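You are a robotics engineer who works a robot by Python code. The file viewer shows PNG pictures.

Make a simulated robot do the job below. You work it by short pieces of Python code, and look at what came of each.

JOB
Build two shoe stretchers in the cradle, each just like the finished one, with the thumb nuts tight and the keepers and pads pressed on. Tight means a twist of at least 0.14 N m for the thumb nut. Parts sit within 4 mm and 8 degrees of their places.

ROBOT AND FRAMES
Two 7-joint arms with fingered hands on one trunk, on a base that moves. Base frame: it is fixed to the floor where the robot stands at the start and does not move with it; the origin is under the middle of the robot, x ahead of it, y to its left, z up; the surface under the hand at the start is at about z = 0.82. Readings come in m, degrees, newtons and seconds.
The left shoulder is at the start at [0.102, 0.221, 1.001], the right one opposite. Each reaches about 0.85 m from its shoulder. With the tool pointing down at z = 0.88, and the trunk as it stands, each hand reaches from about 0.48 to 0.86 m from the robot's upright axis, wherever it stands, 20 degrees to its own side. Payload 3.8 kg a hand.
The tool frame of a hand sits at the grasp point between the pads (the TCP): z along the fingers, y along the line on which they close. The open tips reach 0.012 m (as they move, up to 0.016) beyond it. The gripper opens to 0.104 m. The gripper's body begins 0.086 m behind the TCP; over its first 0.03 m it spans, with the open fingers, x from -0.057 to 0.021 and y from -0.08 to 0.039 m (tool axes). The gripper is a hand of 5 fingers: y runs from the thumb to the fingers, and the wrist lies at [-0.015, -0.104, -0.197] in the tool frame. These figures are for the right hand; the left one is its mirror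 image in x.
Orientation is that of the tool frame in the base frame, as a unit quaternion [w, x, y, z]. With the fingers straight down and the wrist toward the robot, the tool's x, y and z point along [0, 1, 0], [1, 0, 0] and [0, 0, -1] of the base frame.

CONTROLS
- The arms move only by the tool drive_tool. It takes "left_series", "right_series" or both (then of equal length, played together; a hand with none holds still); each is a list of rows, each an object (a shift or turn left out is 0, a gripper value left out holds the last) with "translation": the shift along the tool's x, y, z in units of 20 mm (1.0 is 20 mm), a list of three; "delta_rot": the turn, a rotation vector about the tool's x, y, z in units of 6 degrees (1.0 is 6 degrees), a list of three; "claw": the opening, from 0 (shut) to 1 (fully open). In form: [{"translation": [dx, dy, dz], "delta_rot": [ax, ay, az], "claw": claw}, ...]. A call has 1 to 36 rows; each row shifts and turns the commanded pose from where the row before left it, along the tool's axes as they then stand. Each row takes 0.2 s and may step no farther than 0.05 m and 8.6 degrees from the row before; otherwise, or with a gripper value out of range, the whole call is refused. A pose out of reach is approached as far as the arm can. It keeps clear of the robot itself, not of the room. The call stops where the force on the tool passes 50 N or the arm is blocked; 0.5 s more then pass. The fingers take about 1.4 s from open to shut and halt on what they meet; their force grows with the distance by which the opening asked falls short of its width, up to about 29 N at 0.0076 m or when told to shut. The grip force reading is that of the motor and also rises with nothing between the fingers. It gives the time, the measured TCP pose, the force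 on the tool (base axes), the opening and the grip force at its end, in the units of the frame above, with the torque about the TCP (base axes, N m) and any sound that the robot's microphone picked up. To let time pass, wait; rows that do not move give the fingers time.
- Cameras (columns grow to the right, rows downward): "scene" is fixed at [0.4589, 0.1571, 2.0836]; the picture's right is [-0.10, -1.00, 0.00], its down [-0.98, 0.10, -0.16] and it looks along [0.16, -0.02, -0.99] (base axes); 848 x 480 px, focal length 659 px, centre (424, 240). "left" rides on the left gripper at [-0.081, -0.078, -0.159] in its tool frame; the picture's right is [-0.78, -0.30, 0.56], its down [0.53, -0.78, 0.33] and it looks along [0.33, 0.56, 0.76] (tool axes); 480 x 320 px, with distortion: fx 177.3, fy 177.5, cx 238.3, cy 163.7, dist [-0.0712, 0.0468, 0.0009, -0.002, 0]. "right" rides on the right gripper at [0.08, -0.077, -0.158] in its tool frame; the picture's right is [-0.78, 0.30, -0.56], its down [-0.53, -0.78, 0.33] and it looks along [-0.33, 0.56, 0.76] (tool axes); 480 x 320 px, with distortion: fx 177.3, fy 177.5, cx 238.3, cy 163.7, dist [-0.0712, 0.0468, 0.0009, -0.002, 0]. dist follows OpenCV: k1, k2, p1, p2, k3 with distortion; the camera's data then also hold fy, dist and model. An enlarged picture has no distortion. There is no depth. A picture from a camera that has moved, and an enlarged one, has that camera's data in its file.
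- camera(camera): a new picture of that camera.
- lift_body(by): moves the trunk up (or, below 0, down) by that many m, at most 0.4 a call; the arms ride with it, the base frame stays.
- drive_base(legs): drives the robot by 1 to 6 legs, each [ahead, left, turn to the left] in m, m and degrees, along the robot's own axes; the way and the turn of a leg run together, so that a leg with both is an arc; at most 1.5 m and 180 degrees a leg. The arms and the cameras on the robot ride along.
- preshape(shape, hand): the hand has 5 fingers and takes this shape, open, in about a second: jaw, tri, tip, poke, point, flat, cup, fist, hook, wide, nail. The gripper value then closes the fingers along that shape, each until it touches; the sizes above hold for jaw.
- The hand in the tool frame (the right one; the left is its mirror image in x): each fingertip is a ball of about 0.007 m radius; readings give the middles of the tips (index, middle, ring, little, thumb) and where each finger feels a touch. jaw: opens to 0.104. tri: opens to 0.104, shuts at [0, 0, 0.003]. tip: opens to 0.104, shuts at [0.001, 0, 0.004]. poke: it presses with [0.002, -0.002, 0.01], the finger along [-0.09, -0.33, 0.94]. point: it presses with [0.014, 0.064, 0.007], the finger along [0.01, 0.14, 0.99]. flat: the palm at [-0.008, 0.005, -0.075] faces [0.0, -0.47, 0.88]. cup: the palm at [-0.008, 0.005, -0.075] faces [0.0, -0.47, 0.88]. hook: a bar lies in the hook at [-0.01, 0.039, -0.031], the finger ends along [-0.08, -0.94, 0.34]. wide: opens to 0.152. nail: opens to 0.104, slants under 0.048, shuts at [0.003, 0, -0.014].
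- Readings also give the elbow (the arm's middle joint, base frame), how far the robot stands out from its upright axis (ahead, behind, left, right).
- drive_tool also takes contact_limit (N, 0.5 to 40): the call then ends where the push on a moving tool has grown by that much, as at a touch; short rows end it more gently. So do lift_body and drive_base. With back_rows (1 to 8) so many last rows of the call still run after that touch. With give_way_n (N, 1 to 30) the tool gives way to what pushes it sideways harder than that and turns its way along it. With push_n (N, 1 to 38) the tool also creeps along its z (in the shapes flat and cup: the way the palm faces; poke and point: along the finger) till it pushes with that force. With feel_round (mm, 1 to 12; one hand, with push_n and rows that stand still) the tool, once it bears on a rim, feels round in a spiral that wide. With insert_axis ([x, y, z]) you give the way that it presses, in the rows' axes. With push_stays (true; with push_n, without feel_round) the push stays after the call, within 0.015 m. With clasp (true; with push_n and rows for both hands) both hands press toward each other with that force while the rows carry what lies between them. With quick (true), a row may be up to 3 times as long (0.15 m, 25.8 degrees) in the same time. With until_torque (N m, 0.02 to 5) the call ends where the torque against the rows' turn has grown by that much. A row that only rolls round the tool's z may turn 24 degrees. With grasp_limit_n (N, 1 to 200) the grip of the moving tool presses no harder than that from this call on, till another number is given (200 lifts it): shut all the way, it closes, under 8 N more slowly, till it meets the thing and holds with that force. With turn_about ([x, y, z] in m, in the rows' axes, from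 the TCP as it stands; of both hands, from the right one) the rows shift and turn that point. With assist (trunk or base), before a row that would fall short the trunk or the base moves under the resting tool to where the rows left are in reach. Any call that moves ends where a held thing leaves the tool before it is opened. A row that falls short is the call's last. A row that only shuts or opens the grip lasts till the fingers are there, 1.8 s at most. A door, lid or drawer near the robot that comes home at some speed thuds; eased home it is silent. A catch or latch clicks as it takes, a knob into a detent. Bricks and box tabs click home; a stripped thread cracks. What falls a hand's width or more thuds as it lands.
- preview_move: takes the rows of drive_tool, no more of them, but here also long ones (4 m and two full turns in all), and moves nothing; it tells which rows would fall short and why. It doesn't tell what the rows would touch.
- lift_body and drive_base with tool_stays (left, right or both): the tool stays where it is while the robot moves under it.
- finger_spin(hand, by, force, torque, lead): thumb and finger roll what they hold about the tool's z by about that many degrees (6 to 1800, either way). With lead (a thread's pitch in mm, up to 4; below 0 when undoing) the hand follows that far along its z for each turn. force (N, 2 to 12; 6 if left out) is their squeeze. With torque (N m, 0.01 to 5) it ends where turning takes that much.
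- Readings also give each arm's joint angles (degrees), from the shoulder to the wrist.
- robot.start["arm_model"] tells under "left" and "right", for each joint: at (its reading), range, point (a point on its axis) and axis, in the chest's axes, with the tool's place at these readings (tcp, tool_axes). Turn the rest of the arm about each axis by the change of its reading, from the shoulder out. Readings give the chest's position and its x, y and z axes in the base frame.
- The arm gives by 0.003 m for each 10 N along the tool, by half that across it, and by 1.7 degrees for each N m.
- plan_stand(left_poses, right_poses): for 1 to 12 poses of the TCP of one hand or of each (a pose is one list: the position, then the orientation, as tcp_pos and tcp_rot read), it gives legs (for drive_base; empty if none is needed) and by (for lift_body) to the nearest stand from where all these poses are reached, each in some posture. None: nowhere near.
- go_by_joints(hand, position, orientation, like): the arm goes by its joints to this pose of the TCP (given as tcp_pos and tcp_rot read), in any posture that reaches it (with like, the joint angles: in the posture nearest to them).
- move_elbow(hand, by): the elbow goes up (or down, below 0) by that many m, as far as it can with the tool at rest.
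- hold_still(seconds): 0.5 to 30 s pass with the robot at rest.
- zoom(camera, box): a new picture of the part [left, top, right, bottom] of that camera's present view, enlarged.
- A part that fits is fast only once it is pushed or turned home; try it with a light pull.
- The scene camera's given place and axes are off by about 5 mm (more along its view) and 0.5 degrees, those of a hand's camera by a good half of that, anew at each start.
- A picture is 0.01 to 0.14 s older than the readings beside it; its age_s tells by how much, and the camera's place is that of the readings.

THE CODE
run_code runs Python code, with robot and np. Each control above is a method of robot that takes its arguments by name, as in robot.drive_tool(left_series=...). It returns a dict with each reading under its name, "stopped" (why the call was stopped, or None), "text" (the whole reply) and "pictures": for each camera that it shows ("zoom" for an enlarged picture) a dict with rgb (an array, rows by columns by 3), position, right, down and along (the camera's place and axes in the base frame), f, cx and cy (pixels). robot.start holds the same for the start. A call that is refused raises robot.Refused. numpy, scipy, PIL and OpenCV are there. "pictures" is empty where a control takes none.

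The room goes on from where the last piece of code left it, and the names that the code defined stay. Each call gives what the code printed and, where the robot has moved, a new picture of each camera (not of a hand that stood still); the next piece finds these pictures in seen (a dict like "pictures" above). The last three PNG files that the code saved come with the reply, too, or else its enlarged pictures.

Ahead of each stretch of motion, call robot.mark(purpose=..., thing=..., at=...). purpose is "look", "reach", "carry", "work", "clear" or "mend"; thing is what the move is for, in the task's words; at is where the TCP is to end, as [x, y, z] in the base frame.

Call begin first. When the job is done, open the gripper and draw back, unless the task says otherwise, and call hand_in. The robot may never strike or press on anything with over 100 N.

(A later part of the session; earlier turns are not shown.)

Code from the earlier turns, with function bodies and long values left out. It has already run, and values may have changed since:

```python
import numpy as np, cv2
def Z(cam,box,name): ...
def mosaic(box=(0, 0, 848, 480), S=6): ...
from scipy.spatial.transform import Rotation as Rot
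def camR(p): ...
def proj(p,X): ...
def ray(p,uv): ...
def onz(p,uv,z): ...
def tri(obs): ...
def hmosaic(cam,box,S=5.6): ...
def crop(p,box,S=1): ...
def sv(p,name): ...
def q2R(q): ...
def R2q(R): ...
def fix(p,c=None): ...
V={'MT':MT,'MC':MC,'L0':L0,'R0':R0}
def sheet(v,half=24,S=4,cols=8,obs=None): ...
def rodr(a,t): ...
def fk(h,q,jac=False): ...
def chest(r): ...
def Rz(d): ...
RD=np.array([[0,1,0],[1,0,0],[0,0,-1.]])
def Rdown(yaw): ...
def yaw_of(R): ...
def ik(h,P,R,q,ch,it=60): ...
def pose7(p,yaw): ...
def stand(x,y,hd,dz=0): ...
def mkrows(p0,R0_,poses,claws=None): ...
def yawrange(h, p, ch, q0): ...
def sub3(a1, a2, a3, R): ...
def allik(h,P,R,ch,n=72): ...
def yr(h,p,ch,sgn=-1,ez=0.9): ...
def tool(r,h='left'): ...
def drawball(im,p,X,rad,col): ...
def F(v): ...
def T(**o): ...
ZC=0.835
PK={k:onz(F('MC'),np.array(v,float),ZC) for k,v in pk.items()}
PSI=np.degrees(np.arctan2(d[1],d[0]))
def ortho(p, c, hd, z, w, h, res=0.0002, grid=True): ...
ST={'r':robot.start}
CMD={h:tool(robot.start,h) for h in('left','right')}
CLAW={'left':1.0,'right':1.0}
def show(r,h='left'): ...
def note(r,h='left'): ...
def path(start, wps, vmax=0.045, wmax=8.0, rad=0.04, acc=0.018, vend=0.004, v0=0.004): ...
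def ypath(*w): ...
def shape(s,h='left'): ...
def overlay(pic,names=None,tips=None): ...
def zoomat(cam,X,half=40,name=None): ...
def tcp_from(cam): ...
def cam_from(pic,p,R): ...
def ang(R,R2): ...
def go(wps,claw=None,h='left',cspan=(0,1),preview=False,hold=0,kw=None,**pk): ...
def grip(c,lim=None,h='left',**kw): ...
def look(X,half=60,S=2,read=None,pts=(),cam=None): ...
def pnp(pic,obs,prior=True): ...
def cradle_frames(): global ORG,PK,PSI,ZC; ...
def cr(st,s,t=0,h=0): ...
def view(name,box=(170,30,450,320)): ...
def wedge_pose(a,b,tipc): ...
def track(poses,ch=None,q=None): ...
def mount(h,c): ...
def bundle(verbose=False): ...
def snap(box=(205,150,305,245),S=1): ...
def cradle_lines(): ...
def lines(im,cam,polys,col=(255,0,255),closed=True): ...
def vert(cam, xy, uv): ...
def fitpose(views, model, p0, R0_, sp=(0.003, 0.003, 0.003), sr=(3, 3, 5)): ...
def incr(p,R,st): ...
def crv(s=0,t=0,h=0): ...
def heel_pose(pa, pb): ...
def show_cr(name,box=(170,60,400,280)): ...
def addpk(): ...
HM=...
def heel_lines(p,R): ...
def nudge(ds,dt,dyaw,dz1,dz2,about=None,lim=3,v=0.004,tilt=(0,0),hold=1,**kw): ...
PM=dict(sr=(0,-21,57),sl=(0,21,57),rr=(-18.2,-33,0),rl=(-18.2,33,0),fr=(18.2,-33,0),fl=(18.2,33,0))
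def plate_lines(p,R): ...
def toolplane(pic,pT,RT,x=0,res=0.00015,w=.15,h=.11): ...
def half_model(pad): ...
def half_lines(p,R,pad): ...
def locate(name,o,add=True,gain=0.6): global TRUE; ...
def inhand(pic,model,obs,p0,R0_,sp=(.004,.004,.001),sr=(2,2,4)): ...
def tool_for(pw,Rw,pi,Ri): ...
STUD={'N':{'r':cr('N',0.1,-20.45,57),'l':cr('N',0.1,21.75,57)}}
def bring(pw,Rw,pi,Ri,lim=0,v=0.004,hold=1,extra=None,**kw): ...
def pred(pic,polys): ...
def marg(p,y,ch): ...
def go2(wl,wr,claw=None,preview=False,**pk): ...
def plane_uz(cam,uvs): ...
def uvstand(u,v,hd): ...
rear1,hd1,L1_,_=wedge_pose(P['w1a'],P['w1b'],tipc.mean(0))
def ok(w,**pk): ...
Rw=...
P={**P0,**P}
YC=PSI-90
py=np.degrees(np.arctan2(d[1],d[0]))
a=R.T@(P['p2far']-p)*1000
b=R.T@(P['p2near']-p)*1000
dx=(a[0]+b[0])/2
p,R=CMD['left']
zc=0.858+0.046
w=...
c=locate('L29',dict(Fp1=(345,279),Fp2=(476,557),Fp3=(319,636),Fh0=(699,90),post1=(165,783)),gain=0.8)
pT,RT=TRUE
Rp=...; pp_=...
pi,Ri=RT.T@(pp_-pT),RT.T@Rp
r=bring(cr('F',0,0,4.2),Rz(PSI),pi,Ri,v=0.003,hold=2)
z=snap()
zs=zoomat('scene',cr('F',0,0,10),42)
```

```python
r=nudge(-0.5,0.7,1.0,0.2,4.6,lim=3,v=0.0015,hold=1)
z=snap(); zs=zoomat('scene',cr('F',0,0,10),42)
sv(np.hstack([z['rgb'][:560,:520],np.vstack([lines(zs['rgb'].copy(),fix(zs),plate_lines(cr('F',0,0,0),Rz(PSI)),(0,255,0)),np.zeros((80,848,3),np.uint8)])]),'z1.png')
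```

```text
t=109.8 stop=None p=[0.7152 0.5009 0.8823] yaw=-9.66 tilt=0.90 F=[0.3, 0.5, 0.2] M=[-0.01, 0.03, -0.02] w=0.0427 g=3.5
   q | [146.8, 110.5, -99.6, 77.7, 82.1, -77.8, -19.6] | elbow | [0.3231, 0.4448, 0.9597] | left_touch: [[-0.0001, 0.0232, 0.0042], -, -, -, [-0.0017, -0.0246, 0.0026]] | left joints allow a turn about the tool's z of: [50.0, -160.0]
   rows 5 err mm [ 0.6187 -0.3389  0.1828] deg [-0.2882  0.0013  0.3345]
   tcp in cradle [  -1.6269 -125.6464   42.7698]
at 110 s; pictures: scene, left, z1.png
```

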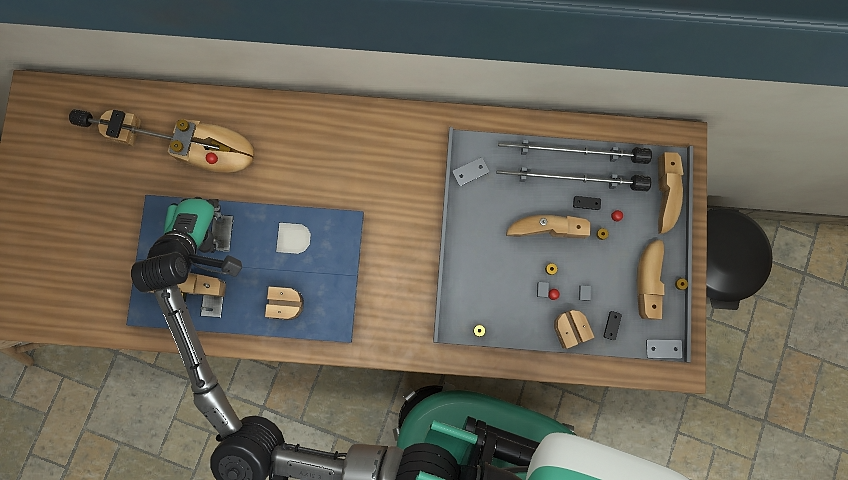

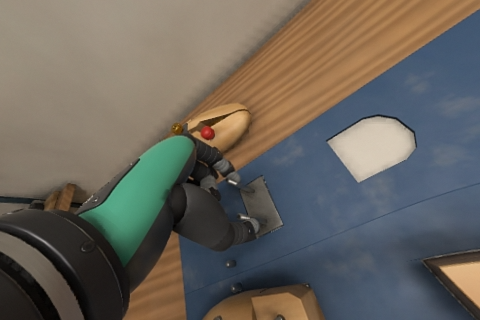

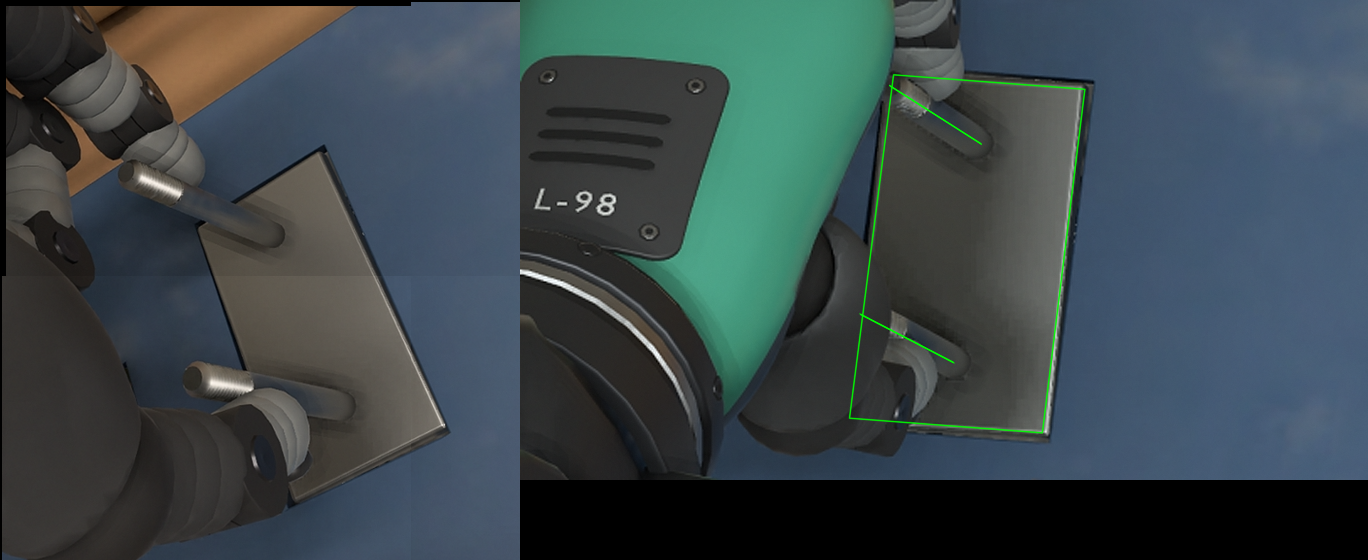

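```python
hc,hh=heel_pose(P['h2a'],P['h2b']); hc[2]=P['h2a'][2]-.0095; hh%=360; print(hc,hh)
gh=hc+Rz(hh)@[0.002,0,-0.007]; p,R=CMD['left']
for hy in(hh-90,hh-270):
    w=[(p+crv(0,0,40),R),(cr('F',-60,0,105),Rdown(YC)),(np.array([gh[0]+.02,gh[1]+.04,0.93]),Rdown(hy)),(gh+[0,0,.033],Rdown(hy)),(gh,Rdown(hy))]
    print(hy); ok(w,rad=0.03)
def pv(w,**k):
    # long preview: one row per waypoint
    print(robot.preview_move(left_series=mkrows(*CMD['left'],w))['text'].split('\nleft fingertips')[0])
```

```text
[ 0.4584 -0.1361  0.8608] 195.15304419417717
105.15304419417717
21 rows: left hand would fall short: row 16, 17, 18, 19, 20 (row 16: joint 2, 7 at its end (1 is at the shoulder); short by 0.034 m and 7.0 degrees; another posture of the arm reaches the last pose; with assist the robot looks for a place from which the rows are in reach)
-74.84695580582283
20 rows: every row is in reach
at 110 s; pictures: scene
```

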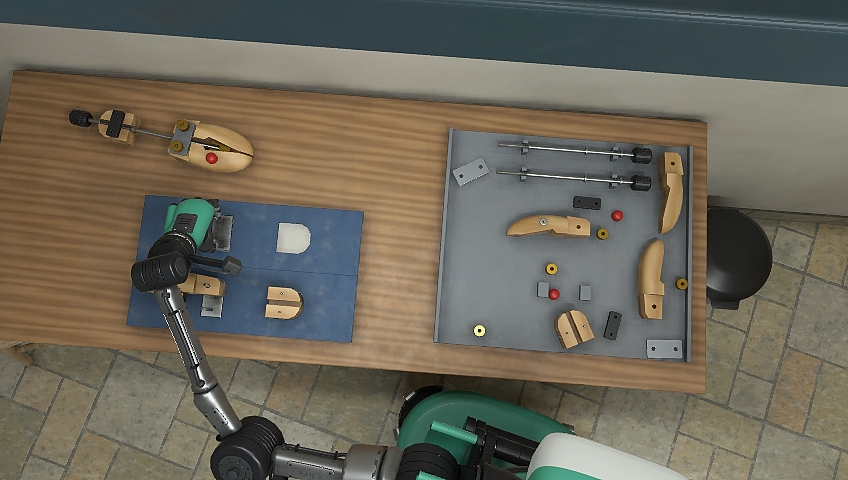

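```python
def yw(*w):
    out=[];prev=None
    for p_,y in w:
        p_=np.array(p_,float)
        if prev is not None:
            n=int(abs(y-prev[1])//60)+1
            for i in range(1,n): out.append((prev[0]+(p_-prev[0])*i/n,Rdown(prev[1]+(y-prev[1])*i/n)))
        out.append((p_,Rdown(y))); prev=(p_,y)
    return out
up=np.array([0,0,.07]); th=cr('F',-132,0,24)
for a,b in((-74.8,-190.6),(-74.8,169.4),(15.2,-100.6),(-164.8,79.4)):
    print(a,b); pv(yw((p+up,-10),(gh+up,a),(gh,a),(gh+up*.6,a),(th+up*.3,b),(th,b)))
```

```text
-74.8 -190.6
left hand would fall short: row 7, 8 (row 7: joint 6, 7 at its end (1 is at the shoulder); short by 0.041 m and 8.0 degrees; another posture of the arm reaches the last pose; with assist the robot looks for a place from which the rows are in reach)
-74.8 169.4
left hand would fall short: row 6, 7, 8, 9, 10, 11 (row 6: joint 4 at its end (1 is at the shoulder); short by 0.048 m and 20.0 degrees; another posture of the arm reaches the last pose; with assist the robot looks for a place from which the rows are in reach)
15.2 -100.6
left hand would fall short: row 2, 5, 6, 7 (row 2: joint 4 at its end (1 is at the shoulder); short by 0.306 m and 11.0 degrees; another posture of the arm reaches the last pose; with assist the robot looks for a place from which the rows are in reach)
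-164.8 79.4
every row is in reach
at 110 s; pictures: scene
```

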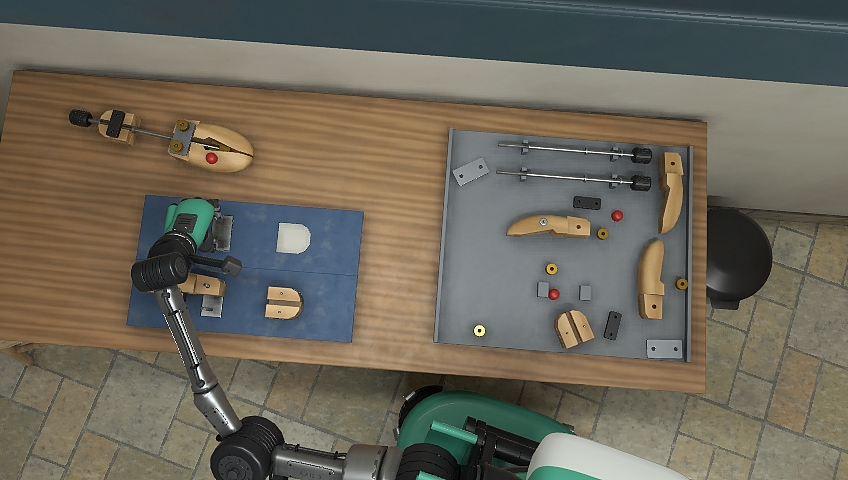

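```python
for mid in (((.66,-.02,.9),0),((.68,.05,.9),20)):
    pv(yw((p+up,-10),(gh+up,-74.8),(gh,-74.8),(gh+up*.6,-74.8),mid,(th+up*.3,169.4),(th,169.4)))
pv(yw((p+up,-10),((.66,0,.93),20),(gh+up,105.2),(gh,105.2)))
pv(yw((p+up,-10),((.66,0,.93),-10),(gh+up,15.2),(gh,15.2),(gh+up*.6,15.2),((.66,0,.9),-40),(th+up*.3,-100.6),(th,-100.6)))
for nm,pp,y in(('heel -75',gh,-74.8),('heel 105',gh,105.2),('heel -165',gh,-164.8),('pocket 169',th,169.4),('pocket 79',th,79.4),('pocket -100',th,-100.6)):
    Q,E,m=allik('left',pp,Rdown(y),chest(ST['r']))
    for sg in(-1,1):
        k=(np.sign(Q[:,5])==sg)&(E[:,2]>.92)
        if k.any(): i=m[k].argmax(); print(nm,sg,round(m[k][i]),np.round(np.degrees(Q[k][i])),E[k][i])
```

```text
every row is in reach
every row is in reach
left hand would fall short: row 4, 5 (row 4: joint 1, 5, 7 at its end (1 is at the shoulder); short by 0.009 m and 3.0 degrees; another posture of the arm reaches the last pose; with assist the robot looks for a place from which the rows are in reach)
every row is in reach
heel -75 -1 6 [ 90.  51. -64. 138.  70. -75.  34.] [0.5173 0.2758 0.9599]
heel -75 1 6 [  90.   51.  -64.  138. -110.   75. -146.] [0.5173 0.2758 0.9599]
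heel 105 -1 12 [ 141.    7. -118.   94.  137. -103. -159.] [0.4832 0.0696 1.1586]
heel 105 1 19 [ 151.    1. -128.   94.  -33.   96.   13.] [0.4473 0.0538 1.1953]
heel -165 -1 32 [115.  38. -92. 104. 132. -81. -76.] [0.5389 0.2047 1.0414]
heel -165 1 39 [ 126.   37. -104.  104.  -40.   76.   98.] [0.5323 0.203  1.08  ]
pocket 169 -1 12 [ 130.   14.  112.   59. -151. -103.  128.] [0.5269 0.1459 1.1037]
pocket 169 1 15 [141.  21. 130.  59.   8. 100. -41.] [0.5119 0.1824 1.1411]
pocket 79 -1 27 [ 26. 120. -22. 105.  82. -85. 115.] [0.3655 0.3973 1.1518]
pocket 79 1 27 [ 26. 120. -22. 105. -98.  85. -65.] [0.3655 0.3973 1.1518]
pocket -100 -1 18 [  13.  103.   -6.   60.  142.  -97. -105.] [0.4009 0.4119 1.0698]
pocket -100 1 24 [ -2. 123. -27.  60.  -3.  91.  58.] [0.4237 0.3648 1.1407]
at 110 s; pictures: scene
```

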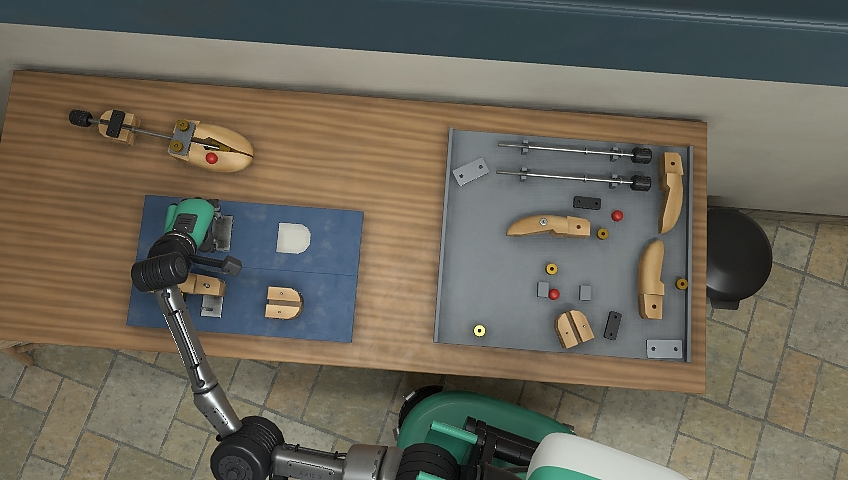

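```python
hy=hh-180; gh=hc+Rz(hh)@[-0.0055,0,-0.0145]; p,R=CMD['left']
w=[(p+crv(0,0,55),R),(np.array([.66,0.05,.94]),Rdown(-5)),(np.array([gh[0]+.02,gh[1]+.01,0.925]),Rdown(hy)),(np.array([gh[0],gh[1],0.888]),Rdown(hy))]
if ok(w+[(gh,Rdown(hy))],rad=0.03):
    robot.mark(purpose='clear',thing='stud plate of the second stretcher',at=[float(v) for v in p+crv(0,0,55)])
    r=grip(0.58)
    robot.mark(purpose='reach',thing='heel block of the second stretcher',at=[float(v) for v in gh])
    r=go(w,claw=0.71,cspan=(0.3,0.8),rad=0.06,hold=2,vend=0.002,acc=0.014)
    z=view('L30',(205,130,345,270)); sv(lines(overlay(z,tips=r),fix(z),heel_lines(hc,Rz(hh)),(0,255,0)),'z1.png')
    zs=zoomat('scene',cr('F',25,0,20),45); V['S30']=zs; sv(lines(zs['rgb'].copy(),fix(zs),plate_lines(cr('F',0,0,0),Rz(PSI)),(0,255,0)),'z2.png')
```

```text
21 rows: every row is in reach
t=111.3 stop=None p=[0.7153 0.5008 0.8826] yaw=-9.66 tilt=0.90 F=[0.2, 0.1, -0.2] M=[-0.01, 0.0, 0.0] w=0.0612 g=0.2
   q | [146.8, 110.5, -99.5, 77.7, 82.0, -77.8, -19.6] | elbow | [0.3231, 0.4448, 0.9597] | left_mean force: [0.13, 0.03, -0.28] | right_mean force: [0.08, -0.09, 0.06] | left joints allow a turn about the tool's z of: [50.0, -160.0]
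   tips [[0.0003, 0.0373, 0.0041], [0.0075, -0.0035, -0.0485], [-0.0015, -0.0382, 0.0026]]
t=116.1 stop=None p=[ 0.466  -0.135   0.8892] yaw=15.11 tilt=0.51 F=[-0.6, 0.1, -0.4] M=[0.04, -0.02, 0.01] w=0.0768 g=0.0
   q | [142.7, 21.6, -103.1, 124.9, 91.8, -100.8, 136.9] | elbow | [0.4983, 0.1387, 1.1677] | left_mean force: [0.25, 0.05, -0.27] | right_mean force: [-0.24, 0.16, -0.14] | left joints allow a turn about the tool's z of: [290.0, -80.0]
   rows 23 err mm [ 2.2758 -0.3577  1.2   ] deg [ 0.2247 -0.4605 -0.0387]
at 116 s; pictures: scene, left, z1.png, z2.png
```

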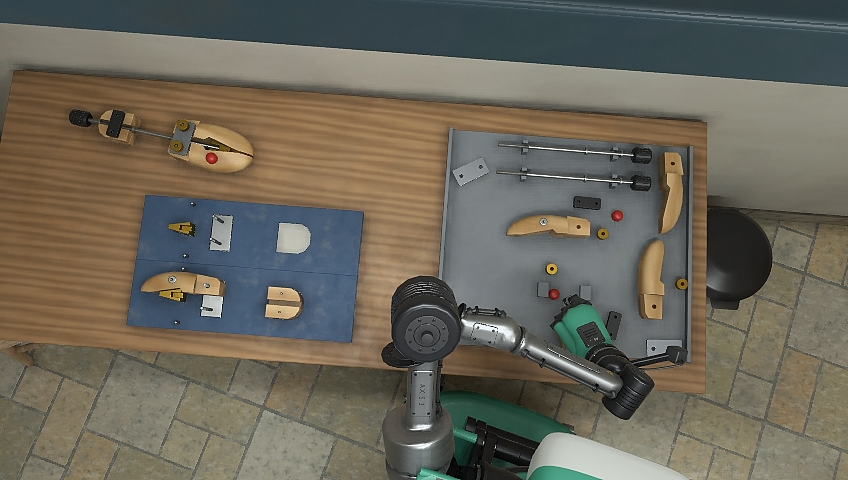

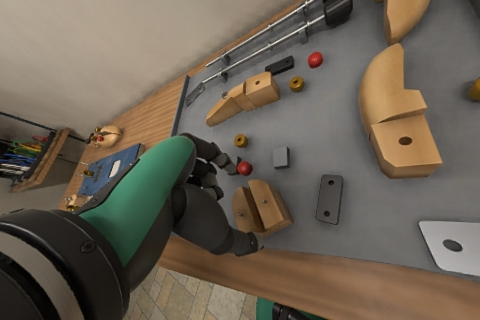

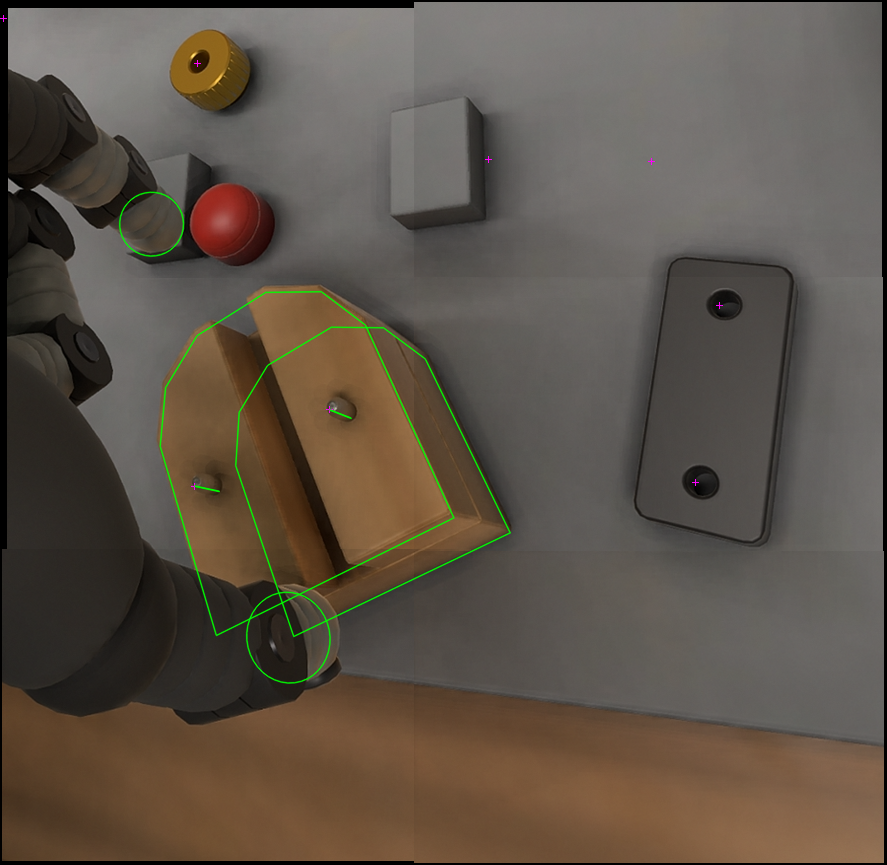

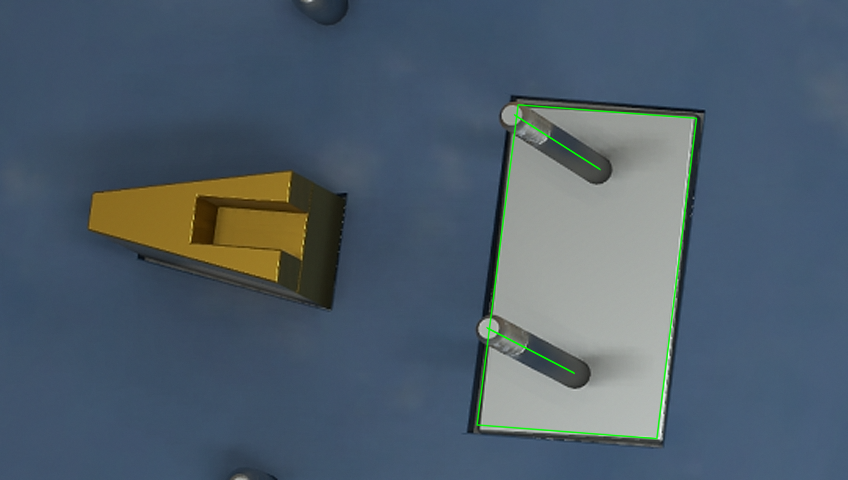

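```python
zs=fix(V['S30']); STUD['F']={'r':onz(zs,(511,115),ZC+.057),'l':onz(zs,(488,328),ZC+.057)}; print([incr(v,np.eye(3),'F')[0] for v in STUD['F'].values()])
c=locate('L30',dict(h2a=(197,483),h2b=(333,406),k2a=(724,304),k2b=(701,481),n2=(199,62)),gain=0.8)
X=onz(c,(453,513),hc[2]); print('seam',vert(c,X,(480,519)),'bottom',vert(c,X,(509,531)),hc[2])
X=onz(F('L4'),(719,1128),hc[2]); print('groove floor',vert(F('L4'),X,(745,1135)))
X=P['w1a']+Rz(hd1)@[0,0.006,0]; print('wedge slot floor',vert(F('L4'),X,(1405,696)),P['w1a'][2])
```

```text
[array([  0.65, -20.92,  57.  ]), array([-0.19, 21.  , 57.  ])]
pnp res [0.3, 0.8, -0.0, 1.4, -0.2, -0.8, -0.5, -0.5, 0.6, -0.8] d [-0.5355  0.7066  0.5546] [ 0.0193 -0.0234 -0.0753]
  vision tcp [ 0.4657 -0.1347  0.8888] yaw 15.22 minus cmd [ 1.9485 -0.0201  0.7847] [ 0.2085 -0.5096  0.0688] minus reading [-0.3273  0.3376 -0.4153]
seam (np.float64(0.8464545559767412), np.float64(0.2794238695585856)) bottom (np.float64(0.828330961336693), np.float64(0.4701581161045884)) 0.8608391434123994
groove floor (np.float64(0.8448242255857374), np.float64(0.23209447720912244))
wedge slot floor (np.float64(0.8474494103335695), np.float64(0.46265034813267886)) 0.8596266336202307
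at 116 s; pictures: none, as the robot has not moved
```

```python
gh=hc+Rz(hh)@[-0.0055,0,0]; gh[2]=0.8447
r=go(ypath((gh[0],gh[1],0.872,hy),(*gh,hy)),vend=0.002,acc=0.01,hold=1)
r=grip(0.0,12)
z=snap(); V['L31']=z; sv(lines(z['rgb'][:,:620].copy(),fix(z),heel_lines(hc,Rz(hh)),(0,255,0)),'z1.png')
```

```text
t=117.2 stop=None p=[ 0.4641 -0.1359  0.8452] yaw=15.21 tilt=0.23 F=[0.4, 0.0, -1.3] M=[0.02, 0.0, 0.0] w=0.0768 g=0.2
   q | [138.3, 20.2, -106.9, 126.4, 86.8, -97.9, 141.2] | elbow | [0.5072, 0.1279, 1.1465] | left joints allow a turn about the tool's z of: [300.0, -80.0]
   rows 5 err mm [ 0.3758 -1.2577  0.5   ] deg [-0.1821  0.1394  0.0523]
t=118.9 stop=None p=[ 0.464  -0.1359  0.8457] yaw=15.21 tilt=0.23 F=[0.1, -0.9, -0.3] M=[0.01, -0.01, 0.01] w=0.0559 g=11.7
   q | [138.4, 20.2, -106.9, 126.5, 86.8, -97.9, 141.2] | elbow | [0.5072, 0.1279, 1.1465] | left_mean force: [-0.07, -0.04, 0.12] | left_touch: [[0.0, 0.0291, 0.0042], -, -, -, [-0.0002, -0.0319, 0.0039]] | right_mean force: [-0.03, -0.18, 0.06] | left joints allow a turn about the tool's z of: [300.0, -80.0]
   tips [[-0.0006, 0.033, 0.0042], [0.0078, -0.0029, -0.0525], [0.0001, -0.0383, 0.0025]]
at 119 s; pictures: scene, left, z1.png
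```

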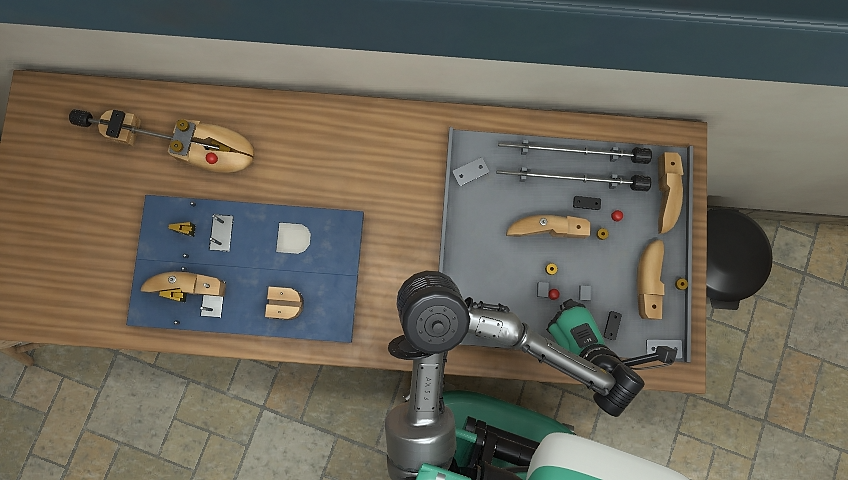

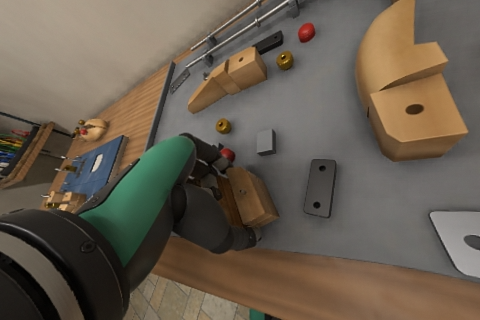

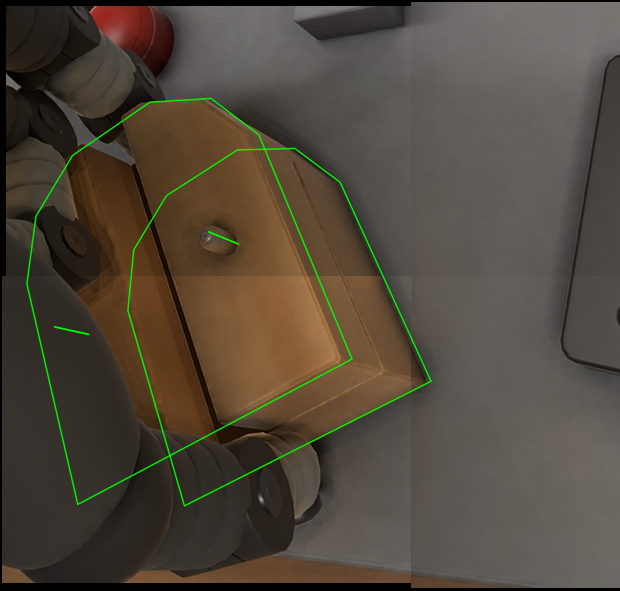

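```python
p=CMD['left'][0]; yp=PSI-180; t=cr('F',-140.4,0,17+6)
w=[(p+[0,0,.04],Rdown(hy)),(np.array([.60,0.03,.885]),Rdown(-25)),(cr('F',-200,0,42),Rdown(yp+10)),(t,Rdown(yp))]
if ok(w+[(t-[0,0,.009],Rdown(yp))],rad=0.03):
    robot.mark(purpose='carry',thing='heel block of the second stretcher',at=[float(v) for v in cr('F',-140,0,14)])
    r=go(w,rad=0.03,hold=2,vend=0.002,acc=0.012,vmax=0.04)
    z=show_cr('L32',(205,130,345,270)); zs=zoomat('scene',cr('F',-138,0,15),42); V['S32']=zs; sv(pred(zs,[]),'z2.png')
```

```text
18 rows: every row is in reach
t=123.5 stop=None p=[0.6895 0.3642 0.8602] yaw=-100.55 tilt=0.16 F=[-1.0, 0.2, -0.2] M=[-0.02, 0.01, 0.0] w=0.0541 g=12.0
   q | [139.1, 90.0, -111.7, 62.4, 123.1, -104.5, -95.9] | elbow | [0.401, 0.4188, 1.0131] | left_mean force: [-0.24, 0.14, -1.02] | left_touch: [[0.0004, 0.0274, 0.0037], -, -, -, [0.0013, -0.0322, 0.0026]] | right_mean force: [0.03, 0.24, -0.31] | left joints allow a turn about the tool's z of: [30.0, -180.0]
   rows 21 err mm [ 0.6429 -0.2976 -2.3302] deg [-0.1034  0.1247  0.0986]
at 124 s; pictures: scene, left, z1.png, z2.png
```

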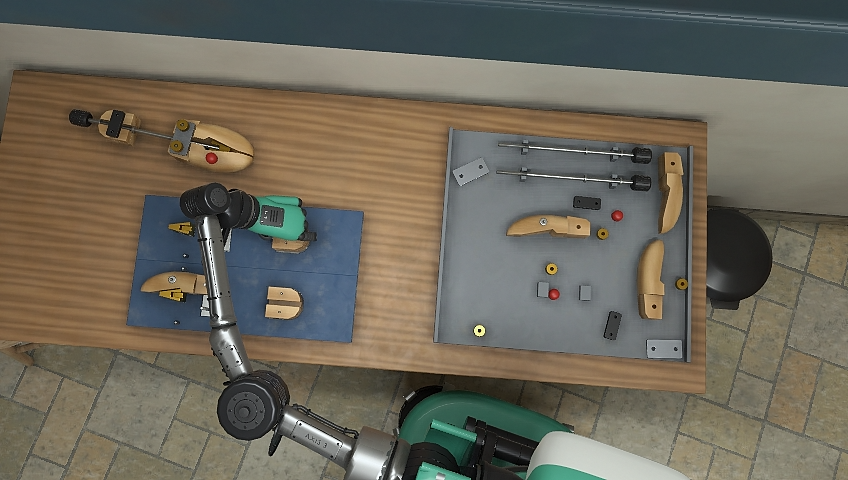

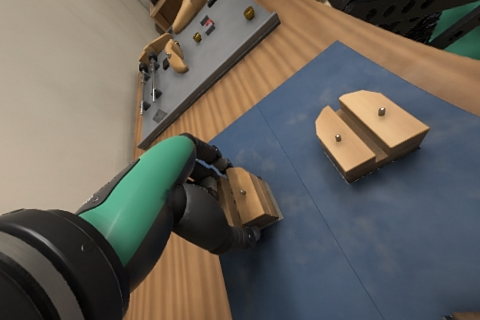

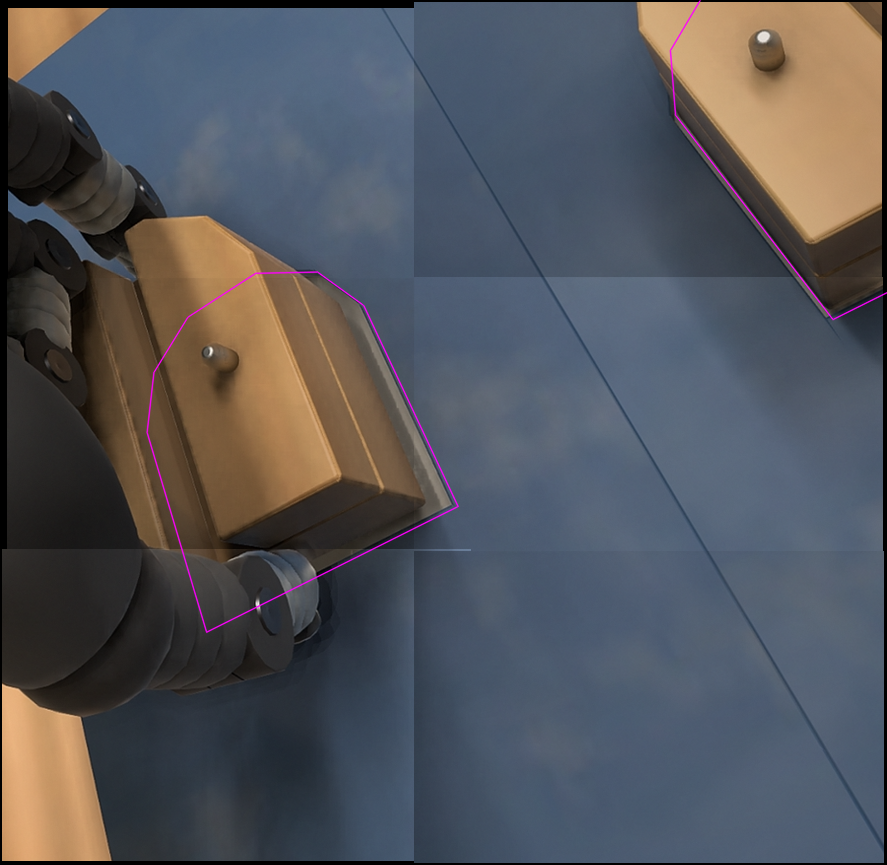

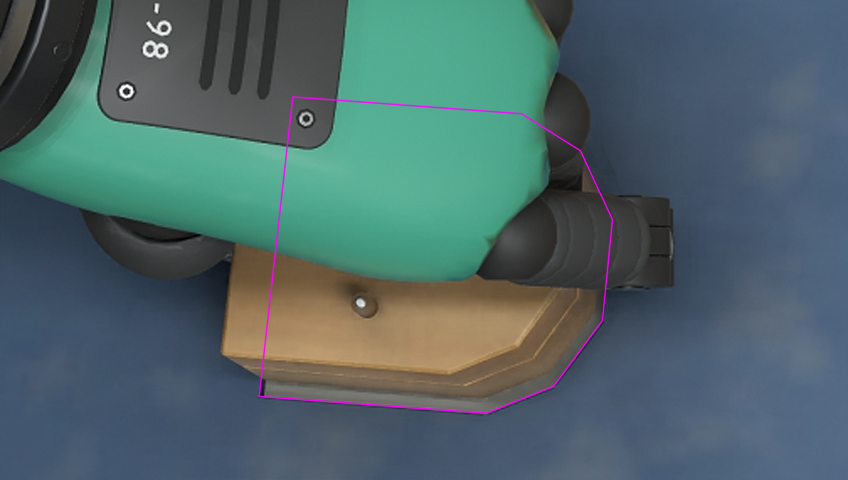

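```python
c=locate('L32',dict(Fh7=(458,507),Fh6=(362,305),Nh0=(829,322),Nh1=(674,120)),gain=0.7,add=False)
pT,RT=TRUE
HM.update(flb=(26.1,28,-32.5),alb=(-16,28,-32.5),pl=(0,17.05,9.2),pr=(0,-17.05,9.2))
ph,Rh=fitpose([(c,dict(pl=(207,353),fl=(341,479),al=(253,253),bl=(208,216),cl=(143,219),gl=(124,234),flb=(425,504))),(fix(V['S32']),dict(pl=(360,302),fl=(222,353),al=(452,374),bl=(518,348),flb=(265,380),alb=(488,398)))],HM,pT+crv(6.5,0,15.6),Rz(PSI),sp=(.003,.003,.001))
print(incr(ph,Rh,'F'),'bottom',incr(ph+Rh@[0,0,-.0325],Rh,'F')[0],'tcp',incr(pT,Rh,'F')[0])
print(np.round(((PK['Fh']-ORG['F'])@Rz(PSI))[:,:2]*1000,1).tolist())
a=crop(c,(70,180,490,600),1.6); b=crop(fix(V['S32']),(200,60,620,480),1.6)
sv(np.hstack([lines(lines(q['rgb'].copy(),q,heel_lines(ph,Rh),(0,255,0)),q,cradle_lines()) for q in(a,b)]),'z1.png')
```

```text
pnp res [-2.0, -0.1, 1.5, 1.6, 0.5, -0.3, -0.3, -0.6] d [-0.2442 -0.4075 -1.1414] [-0.0198  0.0239 -0.0321]
  vision tcp [0.6896 0.3641 0.8618] yaw -100.64 minus cmd [ 0.7482 -0.3766 -0.7203] [-0.1012 -0.0947  0.0103] minus reading [ 0.1053 -0.079   1.6099]
fit res [-1.7, -0.6, 7.1, 1.5, 1.8, -0.2, -1.2, -0.5, 2.2, -0.6, 1.8, -1.9, 1.3, -5.3, -0.3, -3.4, 0.3, 0.9, -1.0, -1.6, 1.9, -2.3, -0.6, -1.6, -0.7, -1.5]
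  shift [ 0.4436 -0.6237  1.7216] turn [-1.4479 -0.1741 -0.4519] sd [0.1  0.12 0.22] [0.24 0.38 0.22]
(array([-134.66,   -1.36,   39.6 ]), array([-0.44,  1.39, -0.45])) bottom [-135.45   -1.6     7.11] tcp [-140.63   -0.8    22.28]
[[-107.1, -28.6], [-150.6, -28.7], [-162.4, -22.5], [-169.8, -9.8], [-169.9, 9.6], [-162.0, 22.7], [-150.0, 28.8], [-107.1, 28.9]]
at 124 s; pictures: z1.png
```

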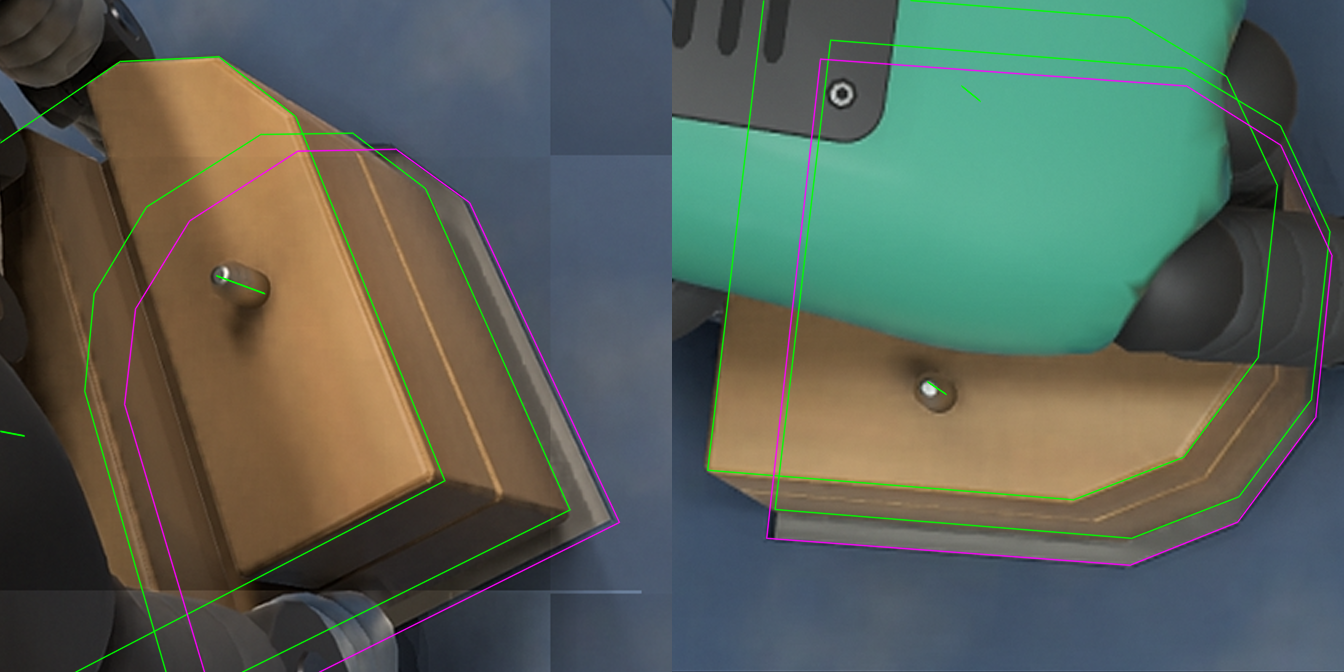

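```python
pi,Ri=RT.T@(ph+crv(0.3,0,0)-pT),RT.T@Rh
Rw2=Rz(PSI)@Rot.from_rotvec(np.radians([0,0.4,0])).as_matrix()
r=bring(cr('F',-133.9,0,2.5)+Rw2@[0,0,.0325],Rw2,pi,Ri,lim=4,v=0.002,extra=np.array([0,0,-.006]),hold=2)
print('tcp',incr(np.array(r['left_tcp_pos']),Rw,'F')[0])
z=snap(); zs=zoomat('scene',cr('F',-138,0,15),42)
sv(np.hstack([z['rgb'][:480,:560],lines(zs['rgb'].copy(),fix(zs),heel_lines(cr('F',-133.9,0,29.5),Rz(PSI))[:1],(0,255,0))]),'z1.png')
```

```text
t=125.4 stop=stopped in row 7 (left hand): the force on the tool changed by as much as was asked; the commanded pose now lies on the row's line, as far along as the tool got p=[0.6875 0.3649 0.8525] yaw=-100.22 tilt=0.99 F=[-0.4, 0.4, 1.0] M=[-0.07, 0.0, -0.07] w=0.0539 g=12.1
   q | [138.1, 90.5, -111.8, 63.4, 122.5, -103.5, -95.5] | elbow | [0.3995, 0.4199, 1.0109] | left_touch: [[0.0004, 0.0286, 0.0042], -, -, -, [0.0002, -0.0326, 0.0027]] | left joints allow a turn about the tool's z of: [40.0, -180.0] | stopped in row 7 (left hand): the force on the tool changed by as much as was asked; the commanded pose now lies on the row's line, as far along as the tool got
   rows 8 err mm [-0.8707 -0.4558  1.3934] deg [-0.1038  0.3414 -0.0161]
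tcp [-140.26    1.41   12.97]
at 125 s; pictures: scene, left, z1.png
```

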